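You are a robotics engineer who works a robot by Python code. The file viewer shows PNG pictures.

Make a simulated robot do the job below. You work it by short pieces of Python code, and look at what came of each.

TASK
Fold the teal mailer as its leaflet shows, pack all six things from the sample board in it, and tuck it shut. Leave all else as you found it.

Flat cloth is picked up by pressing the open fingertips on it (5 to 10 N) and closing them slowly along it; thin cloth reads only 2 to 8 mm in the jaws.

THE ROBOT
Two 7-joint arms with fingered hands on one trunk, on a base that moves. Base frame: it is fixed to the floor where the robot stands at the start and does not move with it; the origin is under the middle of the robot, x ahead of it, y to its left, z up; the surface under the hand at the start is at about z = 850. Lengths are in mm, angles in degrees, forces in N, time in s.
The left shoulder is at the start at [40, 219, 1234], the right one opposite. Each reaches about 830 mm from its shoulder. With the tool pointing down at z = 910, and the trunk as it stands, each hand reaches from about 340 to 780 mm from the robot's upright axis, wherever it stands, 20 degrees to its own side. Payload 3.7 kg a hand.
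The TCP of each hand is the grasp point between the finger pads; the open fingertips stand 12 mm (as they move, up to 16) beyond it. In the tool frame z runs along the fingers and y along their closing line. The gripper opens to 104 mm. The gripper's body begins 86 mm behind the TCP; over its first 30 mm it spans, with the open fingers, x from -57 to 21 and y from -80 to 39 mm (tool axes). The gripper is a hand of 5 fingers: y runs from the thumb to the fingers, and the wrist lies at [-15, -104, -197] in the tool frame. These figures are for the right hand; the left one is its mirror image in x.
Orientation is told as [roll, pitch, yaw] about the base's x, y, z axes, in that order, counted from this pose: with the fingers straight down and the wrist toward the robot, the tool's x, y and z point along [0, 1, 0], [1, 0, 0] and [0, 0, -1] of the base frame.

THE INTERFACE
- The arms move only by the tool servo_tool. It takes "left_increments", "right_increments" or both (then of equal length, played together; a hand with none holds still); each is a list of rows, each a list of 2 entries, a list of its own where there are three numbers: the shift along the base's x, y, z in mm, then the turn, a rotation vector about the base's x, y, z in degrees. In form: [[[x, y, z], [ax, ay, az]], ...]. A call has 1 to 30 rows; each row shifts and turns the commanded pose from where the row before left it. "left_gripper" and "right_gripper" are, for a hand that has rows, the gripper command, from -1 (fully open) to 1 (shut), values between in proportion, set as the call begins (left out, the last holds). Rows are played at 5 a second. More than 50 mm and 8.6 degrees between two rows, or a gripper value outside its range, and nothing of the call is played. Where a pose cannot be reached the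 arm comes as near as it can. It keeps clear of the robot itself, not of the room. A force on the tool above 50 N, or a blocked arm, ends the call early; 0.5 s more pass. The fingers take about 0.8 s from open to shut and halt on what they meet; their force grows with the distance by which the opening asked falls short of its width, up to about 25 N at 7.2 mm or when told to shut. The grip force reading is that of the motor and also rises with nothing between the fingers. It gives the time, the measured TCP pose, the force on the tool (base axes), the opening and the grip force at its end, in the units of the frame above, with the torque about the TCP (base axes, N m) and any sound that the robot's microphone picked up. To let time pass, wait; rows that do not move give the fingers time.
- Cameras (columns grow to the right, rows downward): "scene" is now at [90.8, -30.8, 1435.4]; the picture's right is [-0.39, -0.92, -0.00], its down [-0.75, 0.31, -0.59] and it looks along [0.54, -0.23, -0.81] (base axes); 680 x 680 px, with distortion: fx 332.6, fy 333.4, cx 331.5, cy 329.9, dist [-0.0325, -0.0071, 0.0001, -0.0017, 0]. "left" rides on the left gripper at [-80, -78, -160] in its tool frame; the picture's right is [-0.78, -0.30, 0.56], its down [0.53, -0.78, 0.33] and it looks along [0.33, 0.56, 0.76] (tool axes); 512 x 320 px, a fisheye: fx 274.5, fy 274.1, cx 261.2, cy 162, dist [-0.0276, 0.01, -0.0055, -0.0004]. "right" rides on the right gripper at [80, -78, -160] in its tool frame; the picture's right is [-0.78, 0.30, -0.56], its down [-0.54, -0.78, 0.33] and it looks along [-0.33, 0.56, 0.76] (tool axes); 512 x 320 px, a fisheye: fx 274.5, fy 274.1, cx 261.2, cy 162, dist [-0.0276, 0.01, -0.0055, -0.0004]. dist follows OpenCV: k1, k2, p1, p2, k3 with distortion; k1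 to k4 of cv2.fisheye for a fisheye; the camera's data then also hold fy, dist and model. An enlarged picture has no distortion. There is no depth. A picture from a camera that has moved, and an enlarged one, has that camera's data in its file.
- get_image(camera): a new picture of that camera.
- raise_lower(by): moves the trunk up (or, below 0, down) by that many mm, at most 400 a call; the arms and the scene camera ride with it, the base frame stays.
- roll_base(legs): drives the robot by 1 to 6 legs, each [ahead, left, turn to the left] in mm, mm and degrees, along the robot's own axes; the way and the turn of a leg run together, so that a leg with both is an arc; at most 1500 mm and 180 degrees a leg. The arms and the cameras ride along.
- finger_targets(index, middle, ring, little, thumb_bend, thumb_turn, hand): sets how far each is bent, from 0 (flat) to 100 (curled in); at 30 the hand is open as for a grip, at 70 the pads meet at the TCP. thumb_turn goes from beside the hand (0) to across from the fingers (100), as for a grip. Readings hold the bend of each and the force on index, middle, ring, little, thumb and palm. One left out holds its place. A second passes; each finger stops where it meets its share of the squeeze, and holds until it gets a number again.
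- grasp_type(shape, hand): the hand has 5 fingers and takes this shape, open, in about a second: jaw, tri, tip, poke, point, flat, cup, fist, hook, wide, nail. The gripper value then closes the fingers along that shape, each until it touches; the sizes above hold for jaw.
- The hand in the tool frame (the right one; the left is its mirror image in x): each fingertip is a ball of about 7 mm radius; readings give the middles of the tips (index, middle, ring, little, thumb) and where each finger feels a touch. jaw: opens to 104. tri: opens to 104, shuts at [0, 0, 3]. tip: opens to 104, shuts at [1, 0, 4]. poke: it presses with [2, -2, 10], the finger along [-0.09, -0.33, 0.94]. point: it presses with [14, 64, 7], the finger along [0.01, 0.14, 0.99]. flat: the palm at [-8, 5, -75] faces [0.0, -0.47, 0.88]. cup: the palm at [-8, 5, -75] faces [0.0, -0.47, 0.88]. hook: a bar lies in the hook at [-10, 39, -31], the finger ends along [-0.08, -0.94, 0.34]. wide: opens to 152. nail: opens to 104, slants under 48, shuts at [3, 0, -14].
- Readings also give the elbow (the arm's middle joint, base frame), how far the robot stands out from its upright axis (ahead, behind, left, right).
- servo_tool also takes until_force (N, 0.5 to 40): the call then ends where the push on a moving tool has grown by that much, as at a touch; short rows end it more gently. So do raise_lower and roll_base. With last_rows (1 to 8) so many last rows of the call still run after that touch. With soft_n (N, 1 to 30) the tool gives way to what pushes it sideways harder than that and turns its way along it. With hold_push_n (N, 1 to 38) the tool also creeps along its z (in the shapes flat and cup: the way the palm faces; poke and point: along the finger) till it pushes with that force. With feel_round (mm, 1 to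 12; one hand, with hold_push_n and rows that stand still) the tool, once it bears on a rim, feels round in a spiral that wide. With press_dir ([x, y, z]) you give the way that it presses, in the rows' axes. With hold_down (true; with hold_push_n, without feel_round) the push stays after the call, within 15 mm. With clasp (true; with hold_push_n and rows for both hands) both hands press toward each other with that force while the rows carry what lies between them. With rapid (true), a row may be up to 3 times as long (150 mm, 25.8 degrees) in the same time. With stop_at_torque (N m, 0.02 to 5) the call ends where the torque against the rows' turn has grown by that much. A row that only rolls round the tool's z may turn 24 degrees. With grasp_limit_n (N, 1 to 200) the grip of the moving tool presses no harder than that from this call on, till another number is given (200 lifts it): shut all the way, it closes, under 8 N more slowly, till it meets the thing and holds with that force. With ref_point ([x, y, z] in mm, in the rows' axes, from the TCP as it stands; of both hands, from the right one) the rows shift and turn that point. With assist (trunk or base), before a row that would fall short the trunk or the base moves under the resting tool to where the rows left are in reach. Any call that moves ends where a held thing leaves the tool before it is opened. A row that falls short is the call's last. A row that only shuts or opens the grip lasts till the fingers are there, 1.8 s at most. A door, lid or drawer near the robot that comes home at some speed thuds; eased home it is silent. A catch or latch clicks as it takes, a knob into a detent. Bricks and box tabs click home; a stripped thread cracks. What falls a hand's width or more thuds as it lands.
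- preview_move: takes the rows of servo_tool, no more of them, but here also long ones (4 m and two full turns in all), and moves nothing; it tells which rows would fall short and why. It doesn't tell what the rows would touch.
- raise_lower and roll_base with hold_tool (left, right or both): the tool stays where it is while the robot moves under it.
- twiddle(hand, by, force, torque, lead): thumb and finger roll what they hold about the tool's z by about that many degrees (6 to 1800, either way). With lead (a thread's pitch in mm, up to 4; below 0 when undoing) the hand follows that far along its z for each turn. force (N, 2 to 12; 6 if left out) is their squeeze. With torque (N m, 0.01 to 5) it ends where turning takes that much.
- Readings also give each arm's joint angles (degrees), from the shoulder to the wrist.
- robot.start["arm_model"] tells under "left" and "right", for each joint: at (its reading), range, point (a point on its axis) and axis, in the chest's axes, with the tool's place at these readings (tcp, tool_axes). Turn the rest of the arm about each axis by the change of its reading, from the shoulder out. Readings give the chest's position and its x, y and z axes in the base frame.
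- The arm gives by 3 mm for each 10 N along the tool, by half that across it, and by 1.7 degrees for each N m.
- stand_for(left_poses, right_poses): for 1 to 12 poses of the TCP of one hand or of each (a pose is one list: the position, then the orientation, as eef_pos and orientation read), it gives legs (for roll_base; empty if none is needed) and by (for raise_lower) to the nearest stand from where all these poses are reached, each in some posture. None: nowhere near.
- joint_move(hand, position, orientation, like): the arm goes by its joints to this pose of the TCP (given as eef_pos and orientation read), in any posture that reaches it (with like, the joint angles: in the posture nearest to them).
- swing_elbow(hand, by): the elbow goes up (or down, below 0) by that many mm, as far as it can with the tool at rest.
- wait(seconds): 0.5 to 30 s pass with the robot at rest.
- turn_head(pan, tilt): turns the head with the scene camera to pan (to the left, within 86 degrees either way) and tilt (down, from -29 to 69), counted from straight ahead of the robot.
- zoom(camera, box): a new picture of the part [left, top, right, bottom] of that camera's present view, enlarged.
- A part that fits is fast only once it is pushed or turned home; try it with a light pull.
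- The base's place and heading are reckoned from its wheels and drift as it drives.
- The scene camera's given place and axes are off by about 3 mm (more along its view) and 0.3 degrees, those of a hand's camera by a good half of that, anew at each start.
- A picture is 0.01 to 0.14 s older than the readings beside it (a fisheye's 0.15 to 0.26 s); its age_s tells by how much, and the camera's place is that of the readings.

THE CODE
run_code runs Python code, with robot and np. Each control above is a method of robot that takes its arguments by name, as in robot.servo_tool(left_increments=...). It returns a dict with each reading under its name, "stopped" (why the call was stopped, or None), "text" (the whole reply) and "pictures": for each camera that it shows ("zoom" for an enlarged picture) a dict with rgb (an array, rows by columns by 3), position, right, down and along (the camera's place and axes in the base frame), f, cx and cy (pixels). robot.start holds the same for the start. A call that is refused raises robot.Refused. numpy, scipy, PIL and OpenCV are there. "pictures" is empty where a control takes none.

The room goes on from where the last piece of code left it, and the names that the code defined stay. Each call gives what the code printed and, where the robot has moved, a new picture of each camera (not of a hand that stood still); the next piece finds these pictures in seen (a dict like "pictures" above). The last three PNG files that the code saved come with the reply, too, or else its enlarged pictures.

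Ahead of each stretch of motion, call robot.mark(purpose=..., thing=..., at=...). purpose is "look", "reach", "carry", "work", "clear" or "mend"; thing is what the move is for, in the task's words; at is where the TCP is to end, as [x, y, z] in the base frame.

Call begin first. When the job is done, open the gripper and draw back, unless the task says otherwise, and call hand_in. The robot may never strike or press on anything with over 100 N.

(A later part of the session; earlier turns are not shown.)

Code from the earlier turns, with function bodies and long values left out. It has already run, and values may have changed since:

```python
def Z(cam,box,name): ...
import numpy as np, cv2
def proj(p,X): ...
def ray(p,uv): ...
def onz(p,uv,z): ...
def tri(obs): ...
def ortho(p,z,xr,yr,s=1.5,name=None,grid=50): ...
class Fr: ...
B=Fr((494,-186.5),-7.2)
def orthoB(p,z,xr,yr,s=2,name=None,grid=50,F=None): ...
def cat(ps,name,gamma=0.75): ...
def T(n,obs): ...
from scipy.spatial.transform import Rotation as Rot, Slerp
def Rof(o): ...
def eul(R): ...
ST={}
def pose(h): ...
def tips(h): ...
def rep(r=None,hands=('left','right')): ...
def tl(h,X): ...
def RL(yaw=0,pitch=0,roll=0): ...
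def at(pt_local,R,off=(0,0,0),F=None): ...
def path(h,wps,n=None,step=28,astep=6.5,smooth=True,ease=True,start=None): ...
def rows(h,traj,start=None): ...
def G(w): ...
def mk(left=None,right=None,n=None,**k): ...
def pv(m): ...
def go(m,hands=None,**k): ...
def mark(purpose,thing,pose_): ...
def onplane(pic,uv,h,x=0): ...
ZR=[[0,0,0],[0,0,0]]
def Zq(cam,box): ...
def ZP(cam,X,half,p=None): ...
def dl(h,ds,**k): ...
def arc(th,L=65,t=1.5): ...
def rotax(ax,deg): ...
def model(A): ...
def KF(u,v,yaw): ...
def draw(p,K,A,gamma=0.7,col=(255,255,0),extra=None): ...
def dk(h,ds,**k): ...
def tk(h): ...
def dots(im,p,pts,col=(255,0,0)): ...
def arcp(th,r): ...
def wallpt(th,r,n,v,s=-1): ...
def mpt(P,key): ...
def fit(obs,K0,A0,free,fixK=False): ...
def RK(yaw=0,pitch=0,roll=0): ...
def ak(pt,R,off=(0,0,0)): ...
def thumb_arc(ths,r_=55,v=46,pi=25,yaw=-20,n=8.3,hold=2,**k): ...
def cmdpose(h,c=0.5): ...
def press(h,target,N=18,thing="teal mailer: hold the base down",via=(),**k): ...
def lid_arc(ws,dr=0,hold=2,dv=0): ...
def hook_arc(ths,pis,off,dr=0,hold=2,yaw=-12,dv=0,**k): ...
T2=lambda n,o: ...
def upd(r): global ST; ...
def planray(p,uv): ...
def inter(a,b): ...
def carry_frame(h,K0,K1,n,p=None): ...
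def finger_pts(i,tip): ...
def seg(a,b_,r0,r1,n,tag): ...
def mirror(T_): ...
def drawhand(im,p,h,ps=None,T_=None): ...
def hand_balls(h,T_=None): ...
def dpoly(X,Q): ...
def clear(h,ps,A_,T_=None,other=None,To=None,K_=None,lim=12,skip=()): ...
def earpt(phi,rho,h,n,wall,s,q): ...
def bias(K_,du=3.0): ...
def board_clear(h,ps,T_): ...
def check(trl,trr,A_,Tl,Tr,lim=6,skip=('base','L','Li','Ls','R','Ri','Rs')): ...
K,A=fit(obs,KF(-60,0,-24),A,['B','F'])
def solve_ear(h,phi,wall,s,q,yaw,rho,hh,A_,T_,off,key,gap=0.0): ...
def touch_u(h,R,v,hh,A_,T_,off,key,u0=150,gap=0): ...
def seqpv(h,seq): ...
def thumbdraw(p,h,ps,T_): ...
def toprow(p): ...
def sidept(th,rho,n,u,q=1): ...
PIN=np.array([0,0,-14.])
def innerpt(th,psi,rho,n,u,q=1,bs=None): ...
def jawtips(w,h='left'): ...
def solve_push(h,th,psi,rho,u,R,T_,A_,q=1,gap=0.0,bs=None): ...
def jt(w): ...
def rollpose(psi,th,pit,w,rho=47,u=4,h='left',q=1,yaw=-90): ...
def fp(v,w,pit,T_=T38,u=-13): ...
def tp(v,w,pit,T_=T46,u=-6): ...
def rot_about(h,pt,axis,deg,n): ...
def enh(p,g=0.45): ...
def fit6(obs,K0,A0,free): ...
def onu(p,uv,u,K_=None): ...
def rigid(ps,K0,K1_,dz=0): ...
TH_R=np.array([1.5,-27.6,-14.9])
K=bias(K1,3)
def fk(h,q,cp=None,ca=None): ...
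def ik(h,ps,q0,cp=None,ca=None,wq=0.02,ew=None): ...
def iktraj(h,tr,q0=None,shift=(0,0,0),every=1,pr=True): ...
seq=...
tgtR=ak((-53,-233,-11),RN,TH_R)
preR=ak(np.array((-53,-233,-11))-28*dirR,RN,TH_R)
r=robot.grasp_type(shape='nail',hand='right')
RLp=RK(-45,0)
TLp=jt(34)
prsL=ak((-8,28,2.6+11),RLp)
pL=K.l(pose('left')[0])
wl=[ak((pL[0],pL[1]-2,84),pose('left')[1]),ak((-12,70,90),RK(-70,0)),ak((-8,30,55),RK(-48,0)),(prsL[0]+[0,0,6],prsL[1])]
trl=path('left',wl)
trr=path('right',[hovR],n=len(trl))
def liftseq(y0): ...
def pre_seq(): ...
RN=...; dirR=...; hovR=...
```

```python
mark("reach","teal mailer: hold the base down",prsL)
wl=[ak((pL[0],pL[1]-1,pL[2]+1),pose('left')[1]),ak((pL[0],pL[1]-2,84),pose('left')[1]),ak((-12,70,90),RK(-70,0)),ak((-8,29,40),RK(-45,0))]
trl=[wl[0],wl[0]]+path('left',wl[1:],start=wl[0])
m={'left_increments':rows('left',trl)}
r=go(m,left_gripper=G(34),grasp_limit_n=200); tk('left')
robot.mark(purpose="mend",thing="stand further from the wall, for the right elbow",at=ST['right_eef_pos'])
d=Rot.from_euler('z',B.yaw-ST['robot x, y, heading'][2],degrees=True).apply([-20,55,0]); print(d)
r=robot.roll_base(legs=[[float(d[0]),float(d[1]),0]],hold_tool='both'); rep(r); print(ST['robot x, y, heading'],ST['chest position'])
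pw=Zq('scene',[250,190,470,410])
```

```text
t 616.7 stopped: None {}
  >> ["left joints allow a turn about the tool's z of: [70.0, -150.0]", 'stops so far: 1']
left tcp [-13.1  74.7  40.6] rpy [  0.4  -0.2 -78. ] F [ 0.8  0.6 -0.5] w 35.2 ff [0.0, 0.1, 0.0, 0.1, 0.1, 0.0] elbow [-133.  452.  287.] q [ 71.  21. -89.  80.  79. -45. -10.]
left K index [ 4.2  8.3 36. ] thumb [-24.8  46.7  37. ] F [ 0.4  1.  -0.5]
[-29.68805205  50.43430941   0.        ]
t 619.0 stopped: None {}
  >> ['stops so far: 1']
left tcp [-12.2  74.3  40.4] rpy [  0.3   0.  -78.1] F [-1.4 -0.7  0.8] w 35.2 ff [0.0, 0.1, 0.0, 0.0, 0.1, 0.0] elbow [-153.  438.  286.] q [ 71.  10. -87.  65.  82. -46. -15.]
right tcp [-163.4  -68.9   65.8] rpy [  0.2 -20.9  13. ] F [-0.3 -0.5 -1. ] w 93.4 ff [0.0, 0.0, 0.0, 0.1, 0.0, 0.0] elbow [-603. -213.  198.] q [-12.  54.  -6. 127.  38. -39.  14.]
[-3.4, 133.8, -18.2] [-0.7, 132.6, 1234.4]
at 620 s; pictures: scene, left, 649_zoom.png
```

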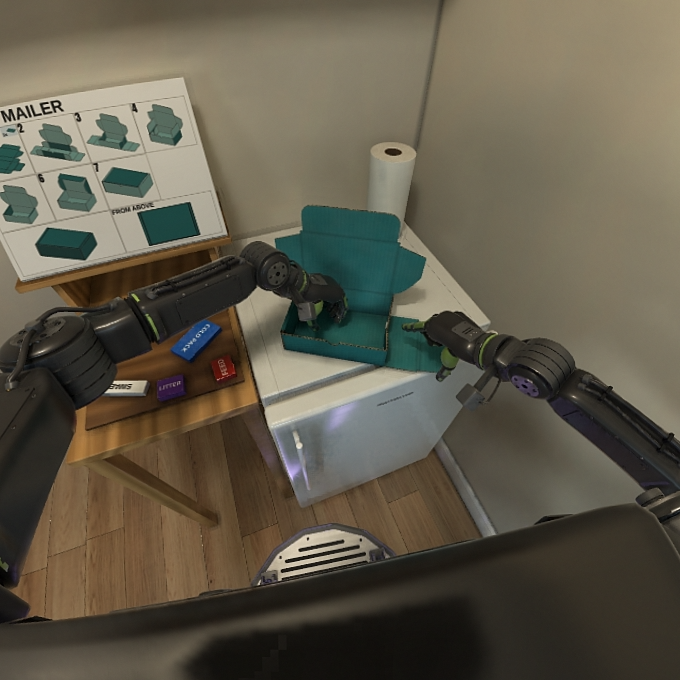

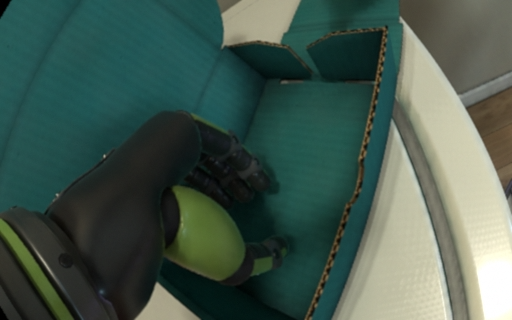

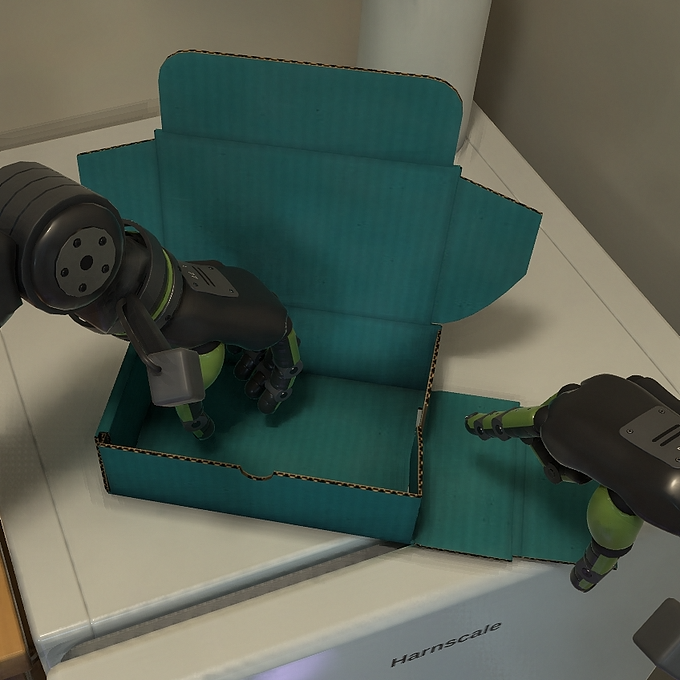

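```python
obs=[(pw,(96,440),('F',2)),(pw,(421,496),('F',1)),(pw,(461,166),('lid',1)),(pw,(155,130),('lid',2)),(pw,(511,561),('R',1)),(pw,(441,325),('B',1)),(pw,(520,401),('R',2))]
K1,A1=fit(obs,K,A,['F','B','lid'])
pl=robot.get_image(camera='left')['pictures']['left']; pr=robot.get_image(camera='right')['pictures']['right']
K=bias(K1,3)
cat([draw(pw,K1,A),cv2.resize(draw(pr,K,A),None,fx=2,fy=2)],'a.png',1)
pz=Zq('left',[215,0,405,120]); cat([pz,draw(pz,K,A,1)],'b.png',0.7)
```

```text
K [-23.7  46.  -32.5] {'F': 83.8, 'B': 86.0, 'lid': 3.4} res [0.5 0.6 0.7 1.9 0.5 0.7 0.7]
at 623 s; pictures: a.png, b.png
```

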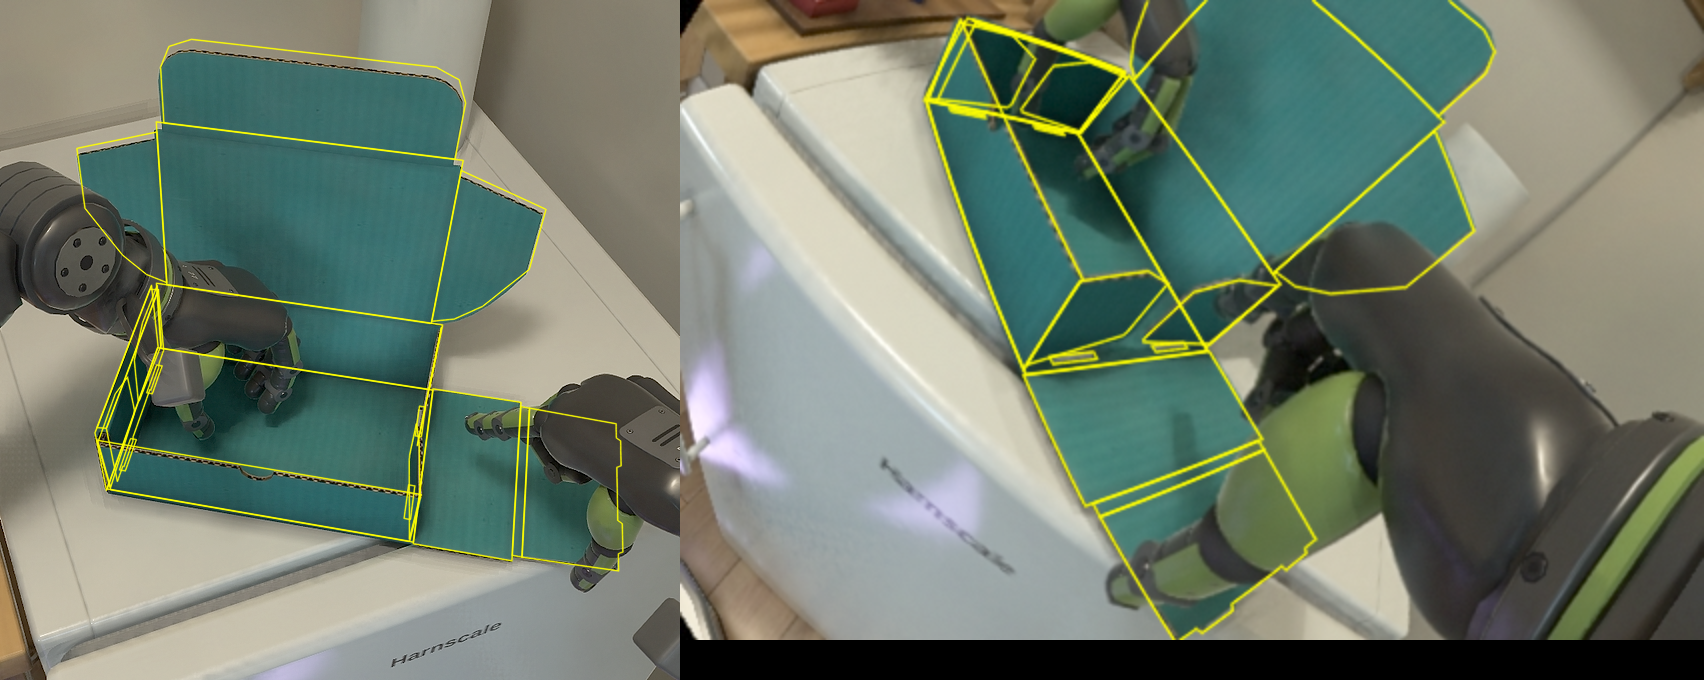

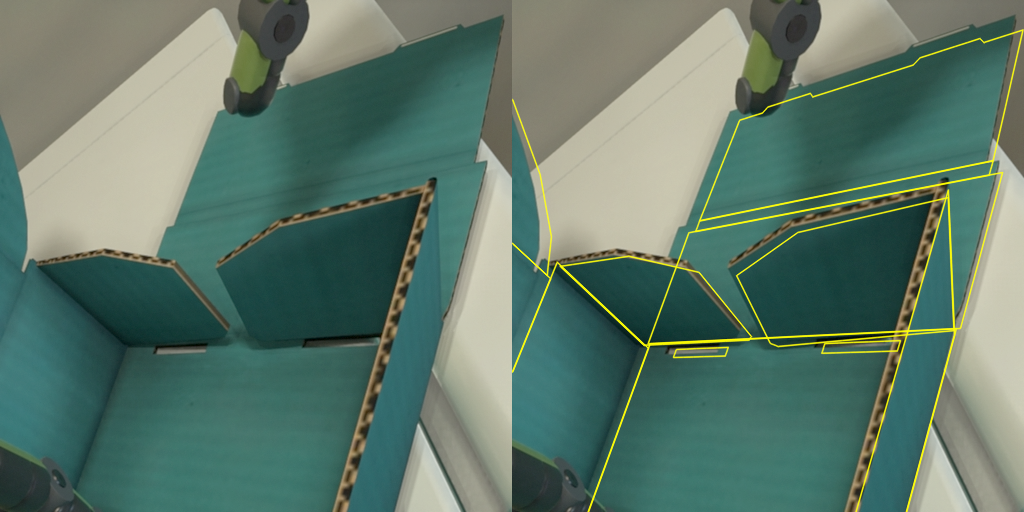

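```python
A.update(F=84,B=86,lid=3)
y0=45; RN=RK(y0,26); dirR=np.array([np.cos(np.radians(y0)),np.sin(np.radians(y0)),0]); cR=np.array((-53,-233,-11.))
tgtR=ak(cR,RN,TH_R); preR=ak(cR-29*dirR,RN,TH_R); hovR=ak(cR-30*dirR+[0,0,30],RN,TH_R)
prsL=ak((-8,28,2.6+11),RK(-45,0))
mark("reach","right side panel of the teal mailer",tgtR)
m=mk(left=[(prsL[0]+[0,0,6],prsL[1])],right=[hovR])
r=go(m,right_gripper=G(40)); tk('right'); print(ST['right_fingertips'])
r=go({'left_increments':[[[0,0,-2.5],[0,0,0]]]*6},until_force=4)
robot.mark(purpose="work", thing="teal mailer: hold the base down", at=ST['left_eef_pos'])
r=go({'left_increments':[ZR]*5},hold_push_n=18,hold_down=True); tk('left')
pr=robot.get_image(camera='right')['pictures']['right']
cat([cv2.resize(draw(pr,K,A),None,fx=2,fy=2)],'a.png',1)
```

```text
t 626.1 stopped: None {}
  >> ["left joints allow a turn about the tool's z of: [40.0, -110.0]", "right joints allow a turn about the tool's z of: [70.0, -10.0]", 'stops so far: 1']
left tcp [-13.2  72.3  21.2] rpy [  0.3   0.2 -77.6] F [-0.7  0.3  0.6] w 35.2 ff [0.0, 0.1, 0.0, 0.0, 0.0, 0.0] elbow [-157.  434.  275.] q [ 69.   9. -87.  63.  81. -44. -16.]
right tcp [-189.  -120.    21.6] rpy [ -0.1 -26.1  12.7] F [ 0.1 -0.5 -1.3] w 40.9 ff [0.0, 0.0, 0.0, 0.0, 0.0, 0.0] elbow [-639. -228.  234.] q [-27.  60.  -2. 117.  44. -13.   7.]
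right K index [ -40.8 -215.4   46.7] thumb [ -75.7 -250.6   23. ] F [ 0.3 -0.4 -1.3]
[[1.1, 27.8, -14.3], [-9.0, -3.6, -46.8], [-25.7, -7.6, -54.8], [-35.6, -8.0, -62.5], [1.0, -27.1, -14.8]]
t 627.7 stopped: stopped in row 6 (left hand): the force on the tool changed by as much as was asked; the commanded pose now lies on the row's line, as far along as the tool got {}
  >> ["left joints allow a turn about the tool's z of: [40.0, -110.0]", 'stops so far: 1', "stopped in row 6 (left hand): the force on the tool changed by as much as was asked; the commanded pose now lies on the row's line, as far along as the tool got"]
left tcp [-12.8  72.6  16. ] rpy [  0.3   0.1 -77.6] F [ 0.  -0.3  0.9] w 35.1 ff [0.8, 0.0, 0.0, 0.0, 0.0, 0.0] elbow [-158.  432.  271.] q [ 69.   8. -87.  62.  81. -44. -17.]
t 629.2 stopped: None {}
  >> ["left joints allow a turn about the tool's z of: [30.0, -110.0]", 'stops so far: 1']
left tcp [-13.7  73.8  14. ] rpy [  0.1   0.1 -77.3] F [-1.1  5.1 19. ] w 32.7 ff [2.3, 0.9, 0.0, 0.0, 16.0, 0.0] elbow [-158.  431.  267.] q [ 68.   8. -86.  61.  81. -44. -18.]
left K index [ 0.1 10.9 11.5] thumb [-24.5  43.   11.9] F [-3.7  3.7 19. ]
at 629 s; pictures: scene, right, left, a.png
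```

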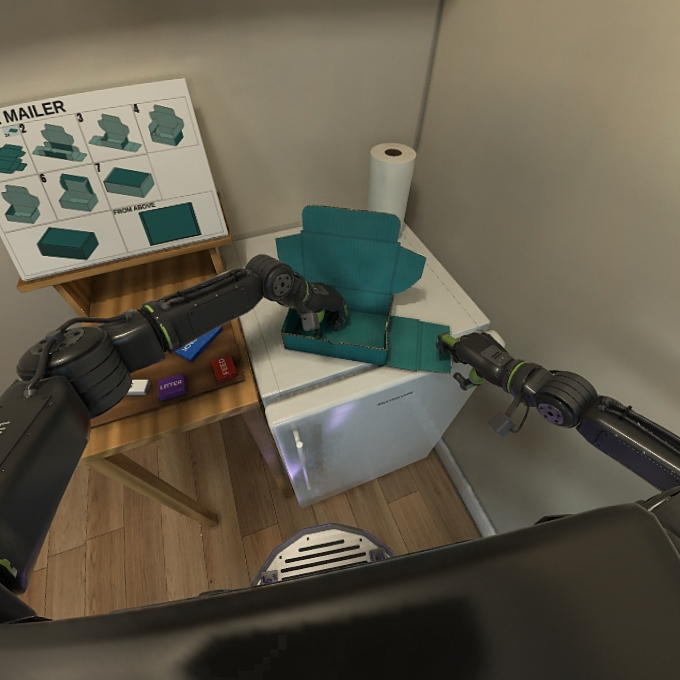

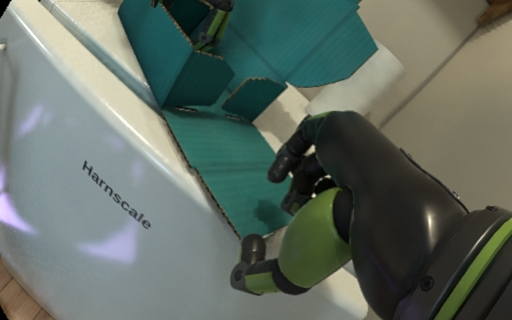

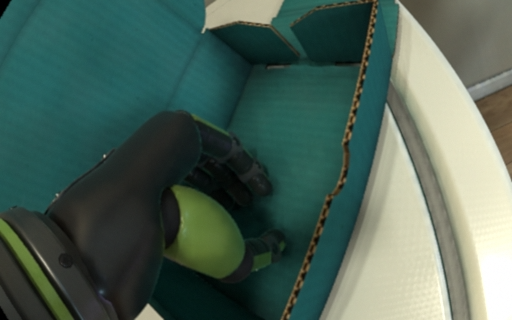

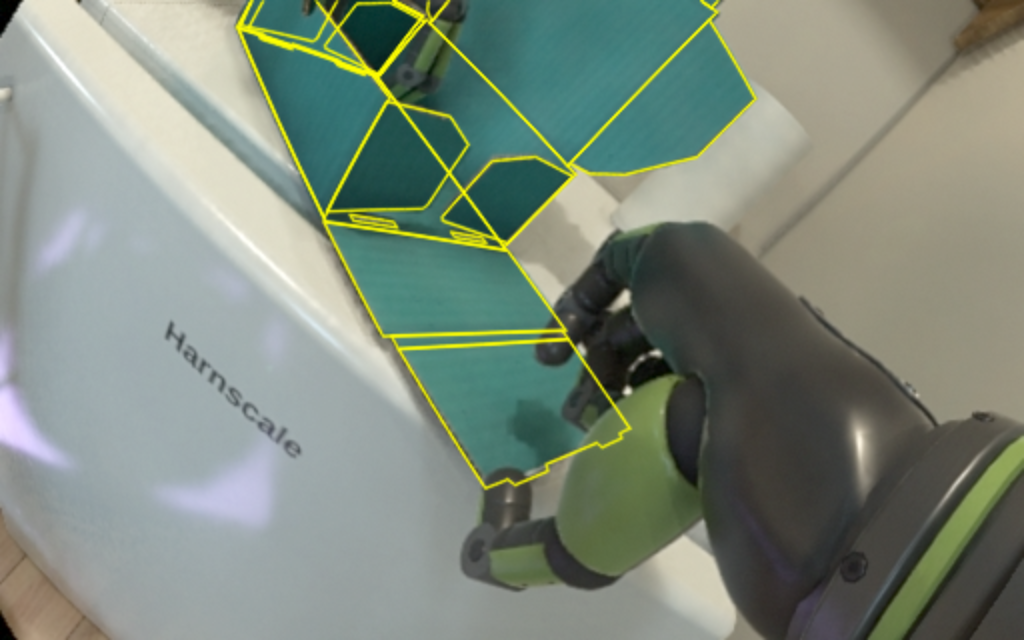

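```python
TH_R=np.array([1.0,-27.1,-14.8])
tgtR=ak(cR+[0,0,1],RN,TH_R)
tr=path('right',[ak((-76,-252,-6),RN,TH_R),ak((-71,-249,-10),RN,TH_R),tgtR],n=9)
r=go({'right_increments':rows('right',tr)},until_force=3); tk('right')
pr=robot.get_image(camera='right')['pictures']['right']
cat([cv2.resize(draw(pr,K,A),None,fx=2,fy=2)],'a.png',1)
```

```text
t 632.7 stopped: None {}
  >> ["right joints allow a turn about the tool's z of: [70.0, -10.0]", 'stops so far: 1']
right tcp [-160.4 -117.   -11.2] rpy [  0.  -26.1  12.7] F [-0.7 -0.1 -0.1] w 40.9 ff [0.0, 0.0, 0.0, 0.0, 0.0, 0.1] elbow [-607. -220.  208.] q [-14.  57. -15. 108.  44. -12.   5.]
right K index [ -18.3 -197.5   13.9] thumb [ -53.1 -232.7   -9.8] F [-0.5 -0.4 -0.1]
at 633 s; pictures: scene, right, a.png
```

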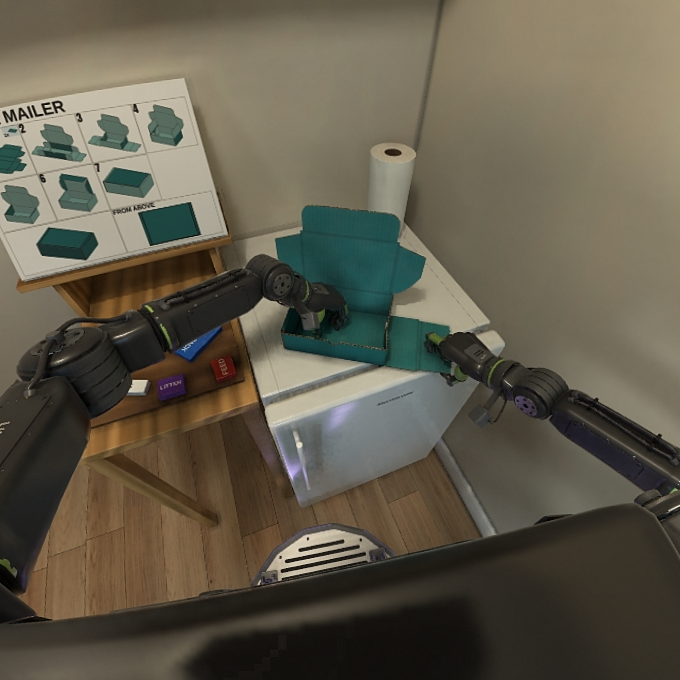

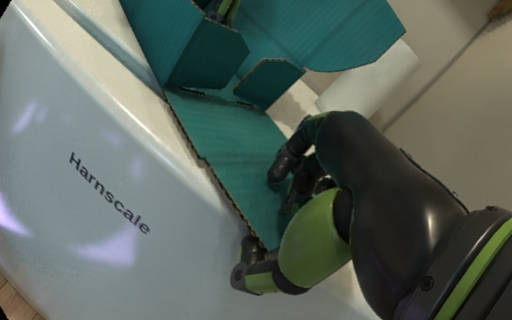

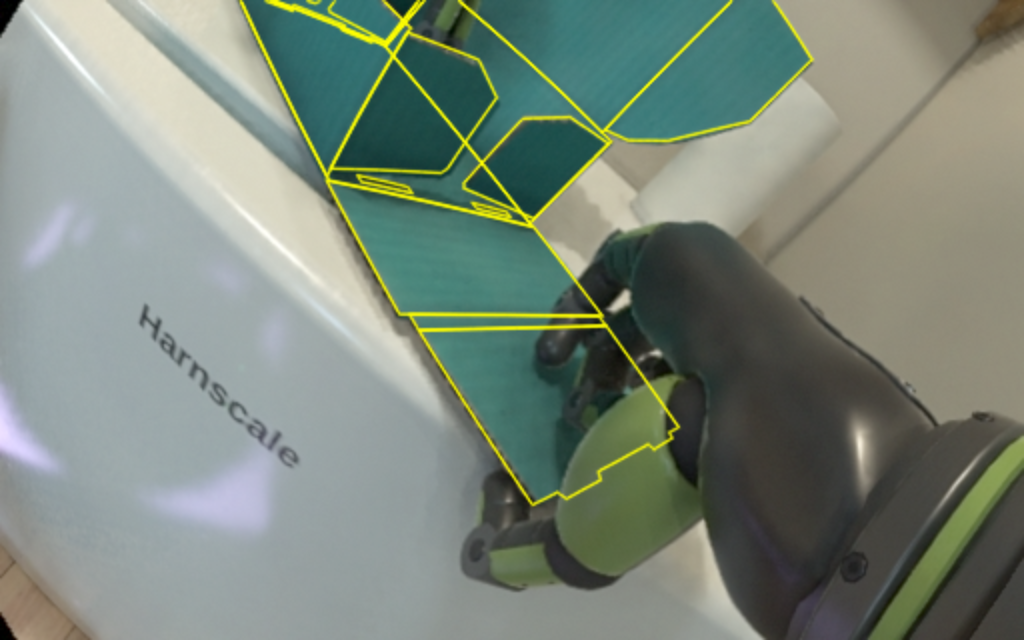

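```python
def liftseq(y0,ths):
    out=[]
    for th in ths:
        yw=y0+(90-y0)*np.clip((th-3)/46,0,1)
        out.append(ak(sidept(th,125,8.5,-53+4*np.clip(th/30,0,1),-1),RK(yw,26-4*th/52),TH_R))
    return out
tr=liftseq(45,[0,2,5,9,13,18,23,28,33,38,43,47,50,52,53])
iktraj('right',tr,every=4)
for i,th in((5,18),(9,38),(14,53)):
    Ae=dict(A,R=th); print(clear('right',tr[i],Ae,lim=4,skip=('base',)))
mark("work","fold the right side wall up",tr[-1])
r=go({'right_increments':rows('right',tr)},until_force=9); tk('right'); tk('left')
pw=Zq('scene',[270,220,490,440]); pr=robot.get_image(camera='right')['pictures']['right']
cat([draw(pw,bias(K,-3),dict(A,R=53)),cv2.resize(draw(pr,K,dict(A,R=53)),None,fx=2,fy=2)],'a.png',1)
```

```text
0 q [-14.  58. -15. 108.  45. -12.   5.] err 0.0 elbow [-608. -222.  211.]
4 q [ 16.  77. -53. 108.  55.   1.   9.] err 0.1 elbow [-559. -271.  303.]
8 q [  85.   77. -121.  103.   -3.   20.   70.] err 0.0 elbow [-508. -281.  367.]
12 q [  95.   71. -126.   99.  -13.   34.   79.] err 0.0 elbow [-473. -276.  384.]
14 q [  96.   70. -126.   99.  -14.   33.   81.] err 0.0 elbow [-471. -276.  386.]
{'Ri': ('thumb3', 1)}
{'Ri': ('thumb3', 1)}
{'Ri': ('thumb3', 1)}
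t 638.4 stopped: None {}
  >> ["right joints allow a turn about the tool's z of: [30.0, -320.0]", 'stops so far: 1']
right tcp [-147.5  -63.7   92.7] rpy [  0.  -21.9  57.2] F [-0.3 -0.  -0.4] w 41.7 ff [0.1, 0.1, 0.1, 0.0, 1.0, 0.0] elbow [-472. -276.  384.] q [  95.   71. -124.  100.  -17.   33.   83.]
right K index [ -49.4 -139.1  116.3] thumb [ -53.8 -192.    96.6] F [-0.2 -0.2 -0.4]
left K index [ 4.5  5.9 10.1] thumb [-22.6  42.   11. ] F [-2.3  0.8 18.6]
at 638 s; pictures: scene, right, a.png
```

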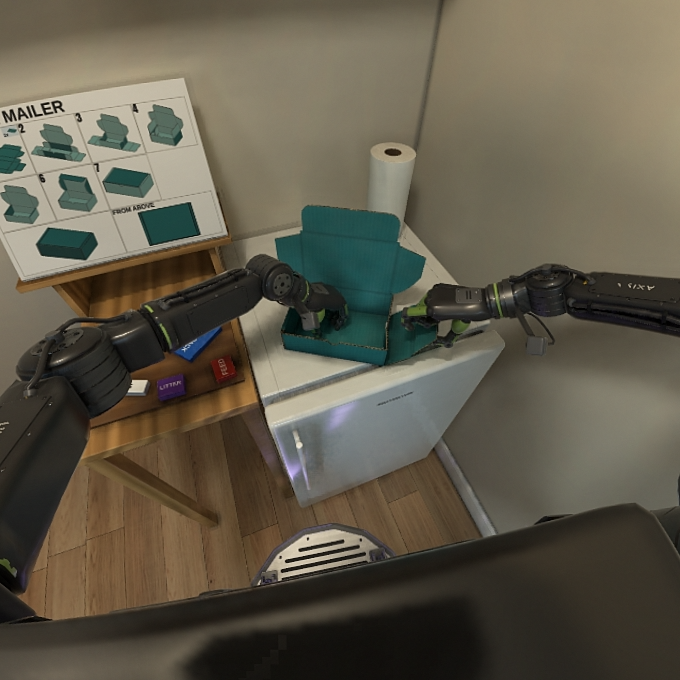

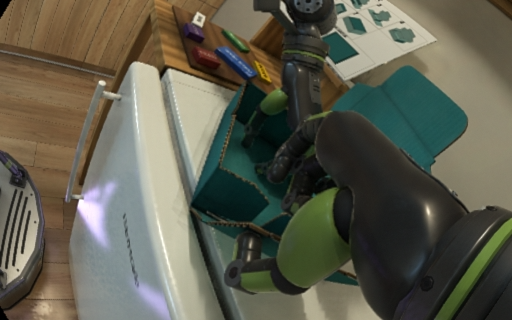

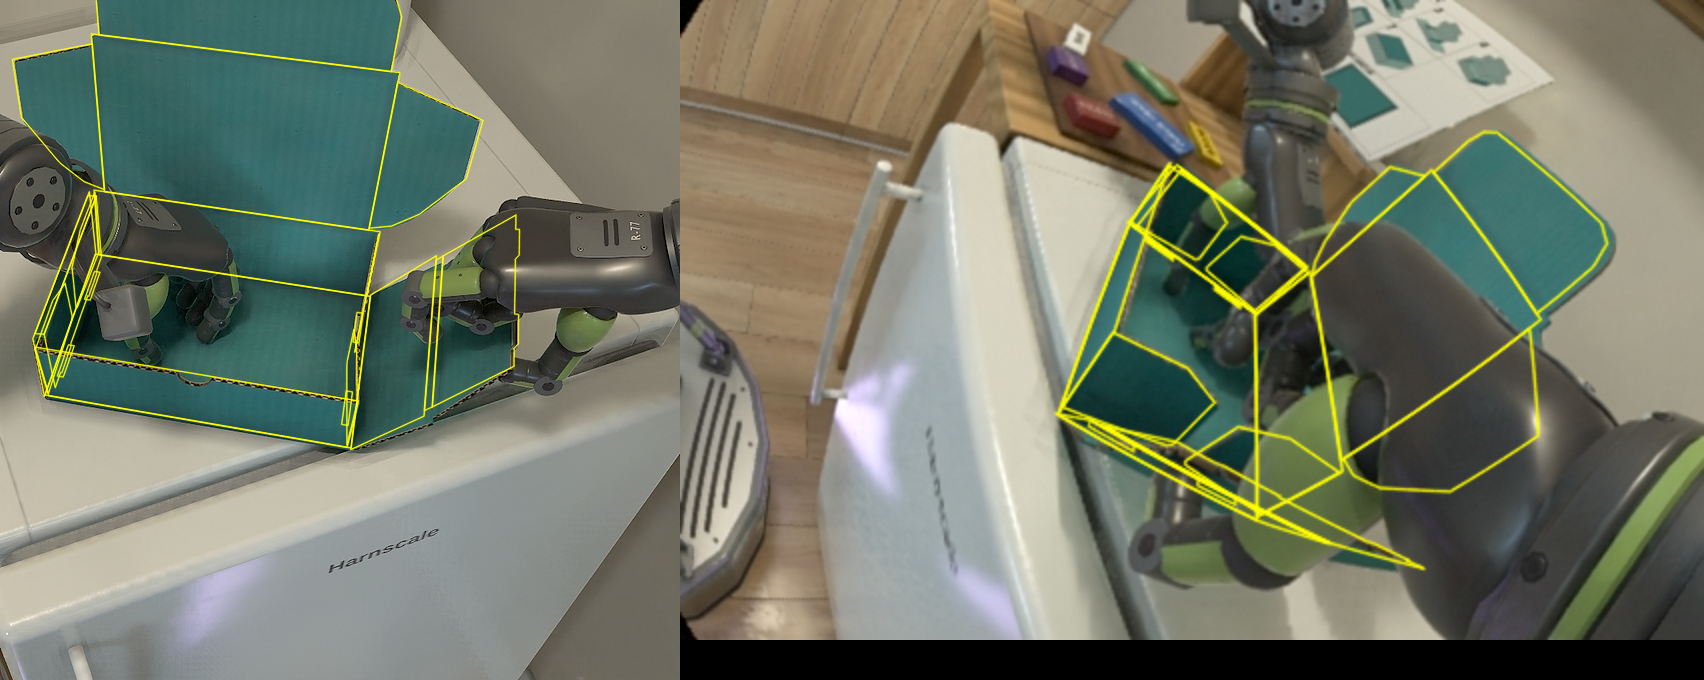

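```python
up=-46
pin0=ak(innerpt(56,56,57.5,0,up,-1),RK(90,22),PIN)
def pre_seq(n=14):
    s=np.arange(1,n+1)/n; s=s-0.25*np.sin(2*np.pi*s)/(2*np.pi)
    return [(56+3*x,56+84*x,ak(innerpt(56+3*x,56+84*x,57.5,0,up,-1),RK(90,22-70*x),PIN)) for x in s]
ps_=pre_seq(); tr=[pin0]+[p[2] for p in ps_]
qe=iktraj('right',tr,every=3)
TNS=np.array([[1,8,-14.],[-9.0,-3.6,-46.8],[-25.7,-7.6,-54.8],[-35.6,-8.0,-62.5],[1,-8,-14.]])
for th,psi,p in ps_[::3]+ps_[-1:]:
    Ae=dict(A,R=th,Rs=(psi-th)/2,Ri=(psi-th)/2); print(round(psi),clear('right',p,Ae,TNS,lim=6,skip=('base',)))
seqpv('right',tr)
iktraj('right',[rollpose(140,70,0,58,u=-4,h='right',q=-1,yaw=90)[0],rollpose(180,80,-20,46,u=-4,h='right',q=-1,yaw=90)[0],rollpose(230,86,-10,46,u=-4,h='right',q=-1,yaw=90)[0],ak((-4,-104,36),RK(90,0))],q0=qe)
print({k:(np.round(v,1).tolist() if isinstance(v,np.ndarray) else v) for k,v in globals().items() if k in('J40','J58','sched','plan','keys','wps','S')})
```

```text
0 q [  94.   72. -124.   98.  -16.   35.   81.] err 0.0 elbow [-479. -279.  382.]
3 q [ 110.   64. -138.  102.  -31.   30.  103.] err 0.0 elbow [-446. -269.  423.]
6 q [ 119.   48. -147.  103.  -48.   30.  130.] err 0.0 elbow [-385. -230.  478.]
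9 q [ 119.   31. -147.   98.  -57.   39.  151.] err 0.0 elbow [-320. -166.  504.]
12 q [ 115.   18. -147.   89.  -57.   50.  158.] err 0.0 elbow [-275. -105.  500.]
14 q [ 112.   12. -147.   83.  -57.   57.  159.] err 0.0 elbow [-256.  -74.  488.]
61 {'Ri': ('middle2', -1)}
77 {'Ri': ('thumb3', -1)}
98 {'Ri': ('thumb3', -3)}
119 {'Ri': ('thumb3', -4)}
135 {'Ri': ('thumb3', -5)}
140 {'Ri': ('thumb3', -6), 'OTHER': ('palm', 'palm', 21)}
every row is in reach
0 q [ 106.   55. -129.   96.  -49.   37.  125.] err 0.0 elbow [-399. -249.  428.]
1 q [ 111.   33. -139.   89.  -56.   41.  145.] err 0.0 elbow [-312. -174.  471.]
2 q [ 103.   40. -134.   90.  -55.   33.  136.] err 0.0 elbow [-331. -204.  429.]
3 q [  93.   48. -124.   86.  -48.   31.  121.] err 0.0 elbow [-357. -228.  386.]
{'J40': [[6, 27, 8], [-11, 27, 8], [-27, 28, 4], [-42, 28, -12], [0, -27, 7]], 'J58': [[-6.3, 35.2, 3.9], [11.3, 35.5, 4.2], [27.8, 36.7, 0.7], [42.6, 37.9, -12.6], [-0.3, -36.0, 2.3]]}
at 638 s; pictures: scene
```

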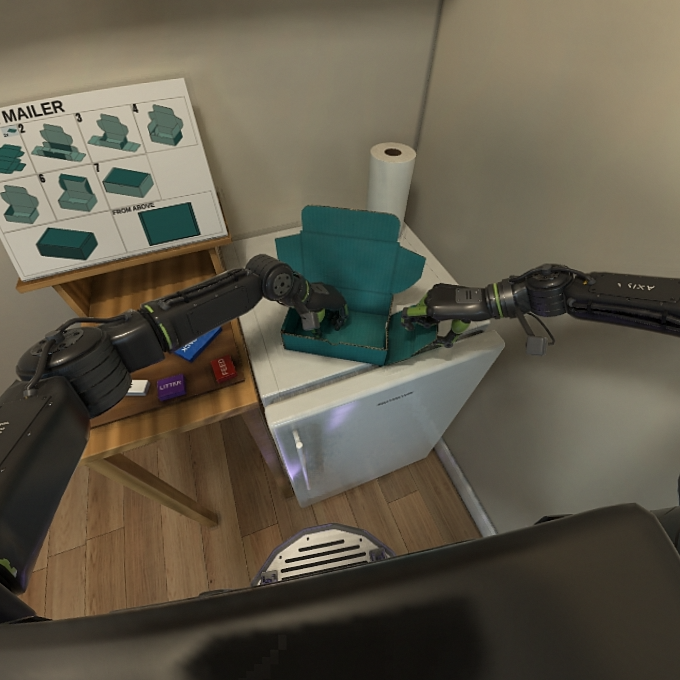

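```python
mark("work","roll the right inner wall over",tr[-1])
t0=path('right',[pin0],n=3)
r=go({'right_increments':rows('right',t0)+[ZR]*2},right_gripper=1,grasp_limit_n=18); tk('right'); print(ST['right_fingertips'])
pz=Zq('right',[160,140,384,280]); pw=Zq('scene',[370,280,480,390]); cat([pw,pz],'a.png')
```

```text
t 639.9 stopped: None {}
  >> ["right joints allow a turn about the tool's z of: [30.0, -310.0]", 'stops so far: 1']
right tcp [-149.9  -74.7   89.1] rpy [  0.1 -22.   57.7] F [-0.5  0.  -0.9] w 21.8 ff [0.0, 0.0, 0.1, 0.0, 0.6, 0.1] elbow [-478. -282.  382.] q [  94.   72. -124.   99.  -16.   35.   81.]
right K index [ -49.2 -166.7  105.1] thumb [ -45.2 -203.    92.3] F [-0.4 -0.2 -0.9]
[[4.6, 9.2, -13.5], [-9.0, -3.6, -46.8], [-25.7, -7.6, -54.8], [-35.6, -8.0, -62.5], [0.8, -29.2, -15.2]]
at 640 s; pictures: scene, right, a.png
```

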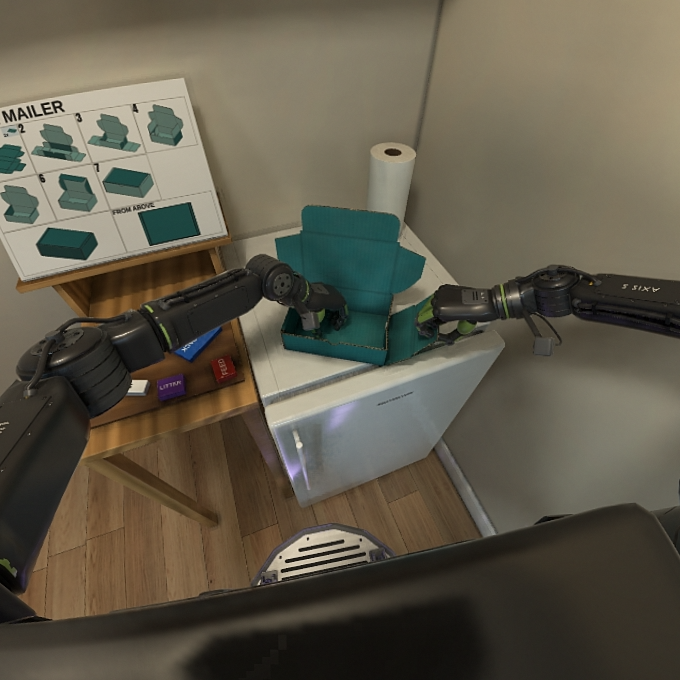

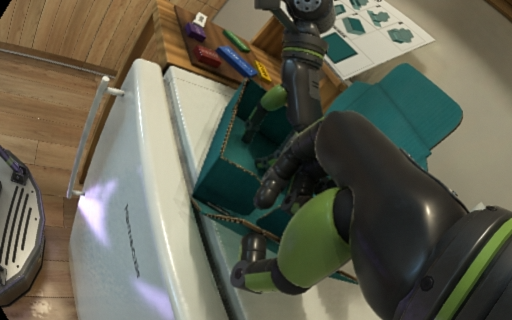

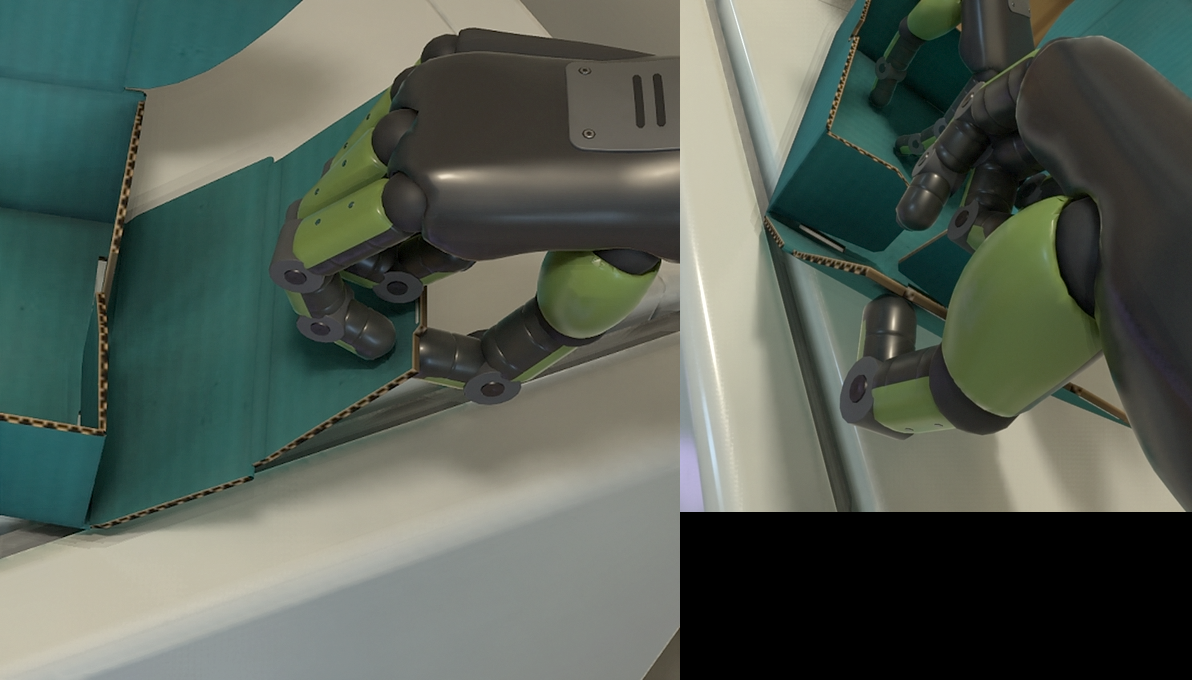

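```python
r=go({'right_increments':[ZR]*3},right_gripper=1); tk('right'); print(ST['right_fingertips'],ST['right_bend'])
```

```text
t 641.3 stopped: None {}
  >> ["right joints allow a turn about the tool's z of: [30.0, -310.0]", 'stops so far: 1']
right tcp [-151.6  -76.4   91.4] rpy [ -0.  -22.1  57.7] F [-0.9 -2.3  3.1] w 0.0 ff [20.9, 0.0, 0.0, 0.0, 21.9, 0.0] elbow [-479. -281.  384.] q [  94.   72. -124.   99.  -16.   35.   81.]
right K index [ -50.9 -178.3  106.4] thumb [ -46.8 -191.1   98.6] F [ 0.5 -2.5  3.1]
[[5.8, 0.3, -16.1], [-9.1, -3.0, -57.3], [-25.0, -6.1, -64.2], [-35.6, -6.7, -69.3], [1.8, -14.5, -13.7]] [78.0, 100.0, 100.0, 100.0, 50.0, 100.0]
at 641 s; pictures: scene, right
```

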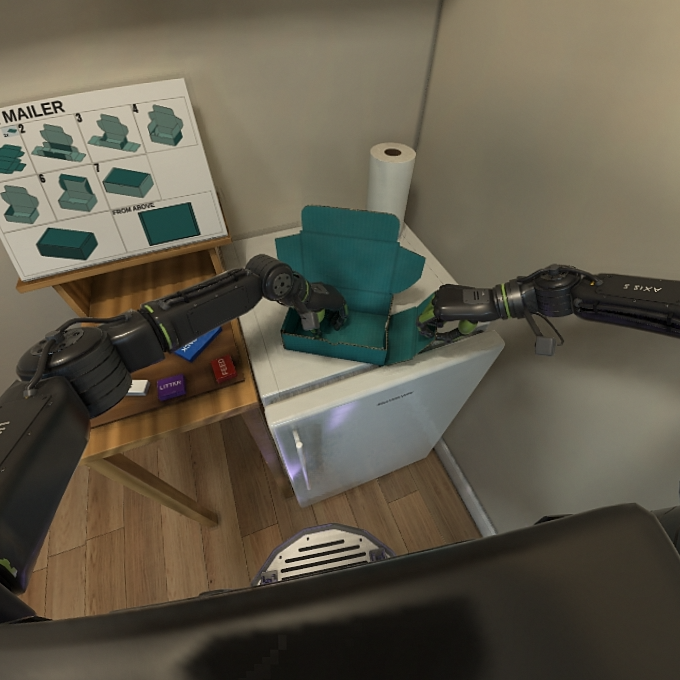

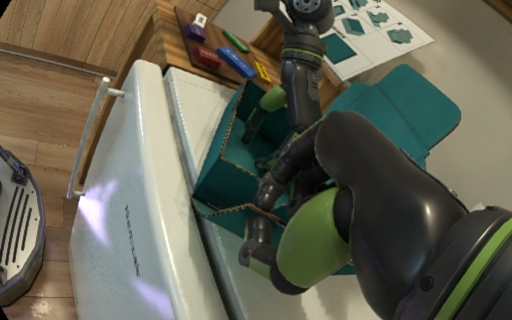

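```python
PIN2=np.array([3.8,-7.1,-14.9]); up=-48.9
def pre_seq(n=16):
    s=np.arange(1,n+1)/n; s=s-0.3*np.sin(2*np.pi*s)/(2*np.pi)
    return [(52.7+6.3*x,52.7+87.3*x,ak(innerpt(52.7+6.3*x,52.7+87.3*x,61,0,up,-1),RK(90,22-70*x),PIN2)) for x in s]
ps_=pre_seq(); tr=[p[2] for p in ps_]
rw=rows('right',tr); print(np.round([np.linalg.norm(x[0]) for x in rw]),np.round([np.linalg.norm(x[1]) for x in rw],1))
r=go({'right_increments':rw[:8]},until_force=12); tk('right'); tk('left')
pz=Zq('right',[160,140,384,280]); pw=Zq('scene',[350,280,470,400]); cat([pw,pz],'a.png')
```

```text
[4. 4. 4. 5. 5. 6. 6. 6. 6. 6. 6. 5. 5. 4. 4. 3.] [3.2 3.3 3.7 4.1 4.6 5.1 5.5 5.7 5.7 5.5 5.1 4.6 4.1 3.7 3.3 3.1]
t 643.5 stopped: None {}
  >> ["right joints allow a turn about the tool's z of: [10.0, -330.0]", 'stops so far: 1']
right tcp [-131.3  -43.4   99.6] rpy [-0.1 13.2 57.5] F [-1.   0.5  0.9] w 0.0 ff [19.0, 0.1, 0.0, 0.1, 20.1, 0.1] elbow [-377. -239.  438.] q [ 108.   51. -128.  103.  -71.   43.  151.]
right K index [ -50.9 -131.2  114.2] thumb [ -47.5 -144.8  116.2] F [-1.1 -0.1  0.9]
left K index [ 3.3  6.1 10.1] thumb [-22.6  42.1  11.1] F [-0.7  1.  18.5]
at 643 s; pictures: scene, right, a.png
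```

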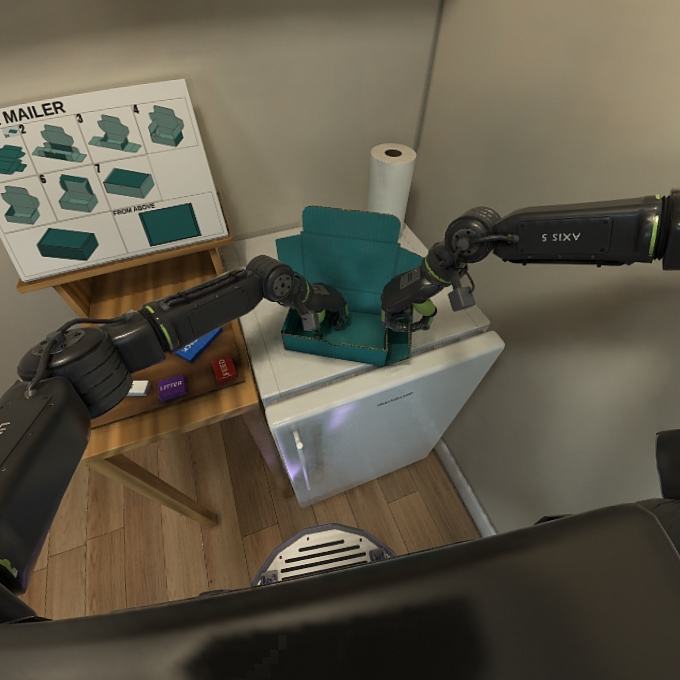

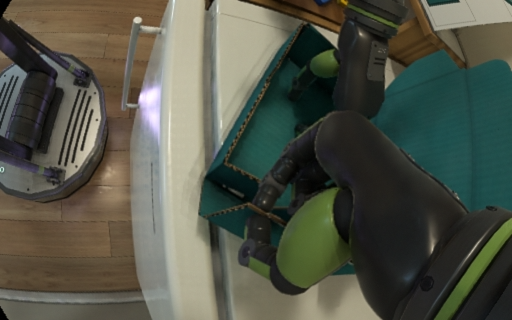

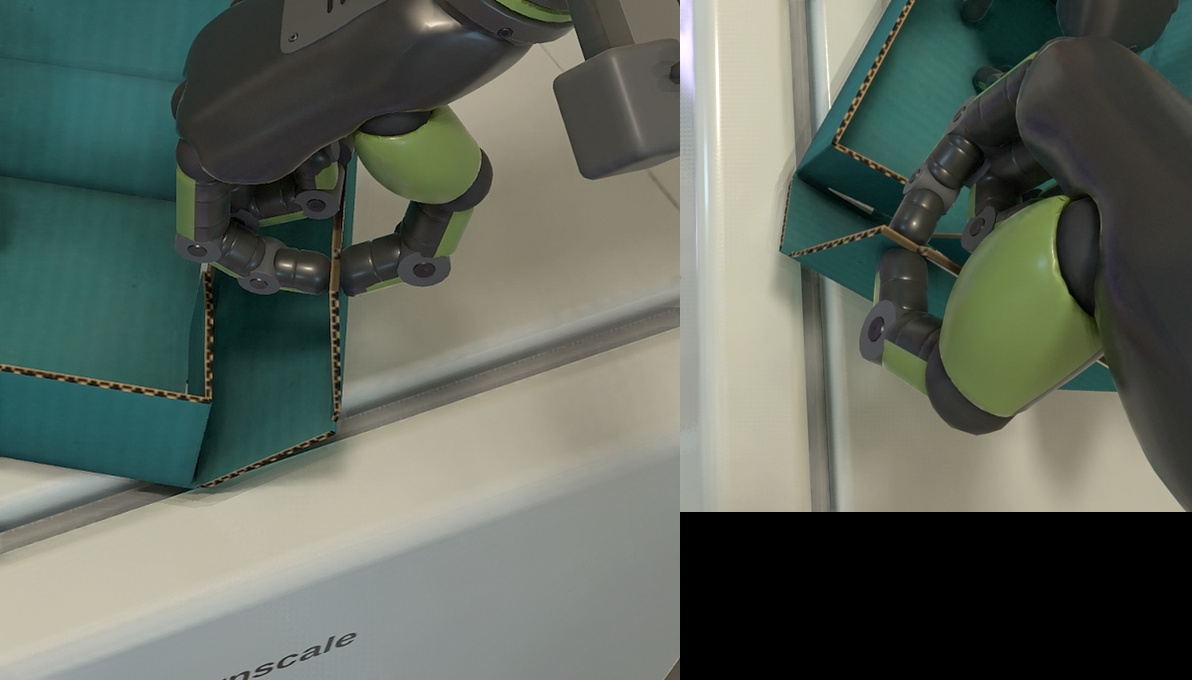

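```python
iktraj('right',tr[8:],every=3)
r_=robot.preview_move(right_increments=rw[8:]); print(r_['text'][:200])
r=go({'right_increments':rw[8:]},until_force=12); tk('right'); tk('left')
pz=Zq('right',[140,120,396,280]); pw=Zq('scene',[330,260,470,400]); cat([pw,pz],'a.png')
```

```text
0 q [ 108.   46. -129.  100.  -72.   46.  154.] err 0.0 elbow [-357. -219.  448.]
3 q [ 108.   31. -131.   92.  -72.   56.  162.] err 0.0 elbow [-300. -164.  461.]
6 q [ 106.   21. -133.   85.  -71.   64.  164.] err 0.0 elbow [-267. -118.  455.]
7 q [ 105.   18. -133.   82.  -70.   66.  165.] err 0.0 elbow [-259. -104.  451.]
every row is in reach
right fingertips at the last pose, as now bent (base frame): [[383.0, -176.0, 940.0], [414.0, -161.0, 971.0], [429.0, -168.0, 977.0], [439.0, -174.0, 982.0], [379.0, -186.0, 950.
t 645.7 stopped: None {}
  >> ["right joints allow a turn about the tool's z of: [0.0, -70.0]", 'stops so far: 1']
right tcp [-113.1  -15.1   80.9] rpy [-0.4 48.1 56.9] F [-1.2 -0.2  1.8] w 0.0 ff [16.9, 0.1, 0.0, 0.0, 19.4, 0.0] elbow [-257. -107.  451.] q [ 105.   18. -133.   83.  -71.   66.  166.]
right K index [-50.7 -89.6  91.4] thumb [-47.4 -99.6 100.8] F [-0.9 -0.8  1.8]
left K index [ 4.8  7.7 10.6] thumb [-22.7  42.3  11.1] F [-0.1  0.6 18.9]
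at 646 s; pictures: scene, right, a.png
```

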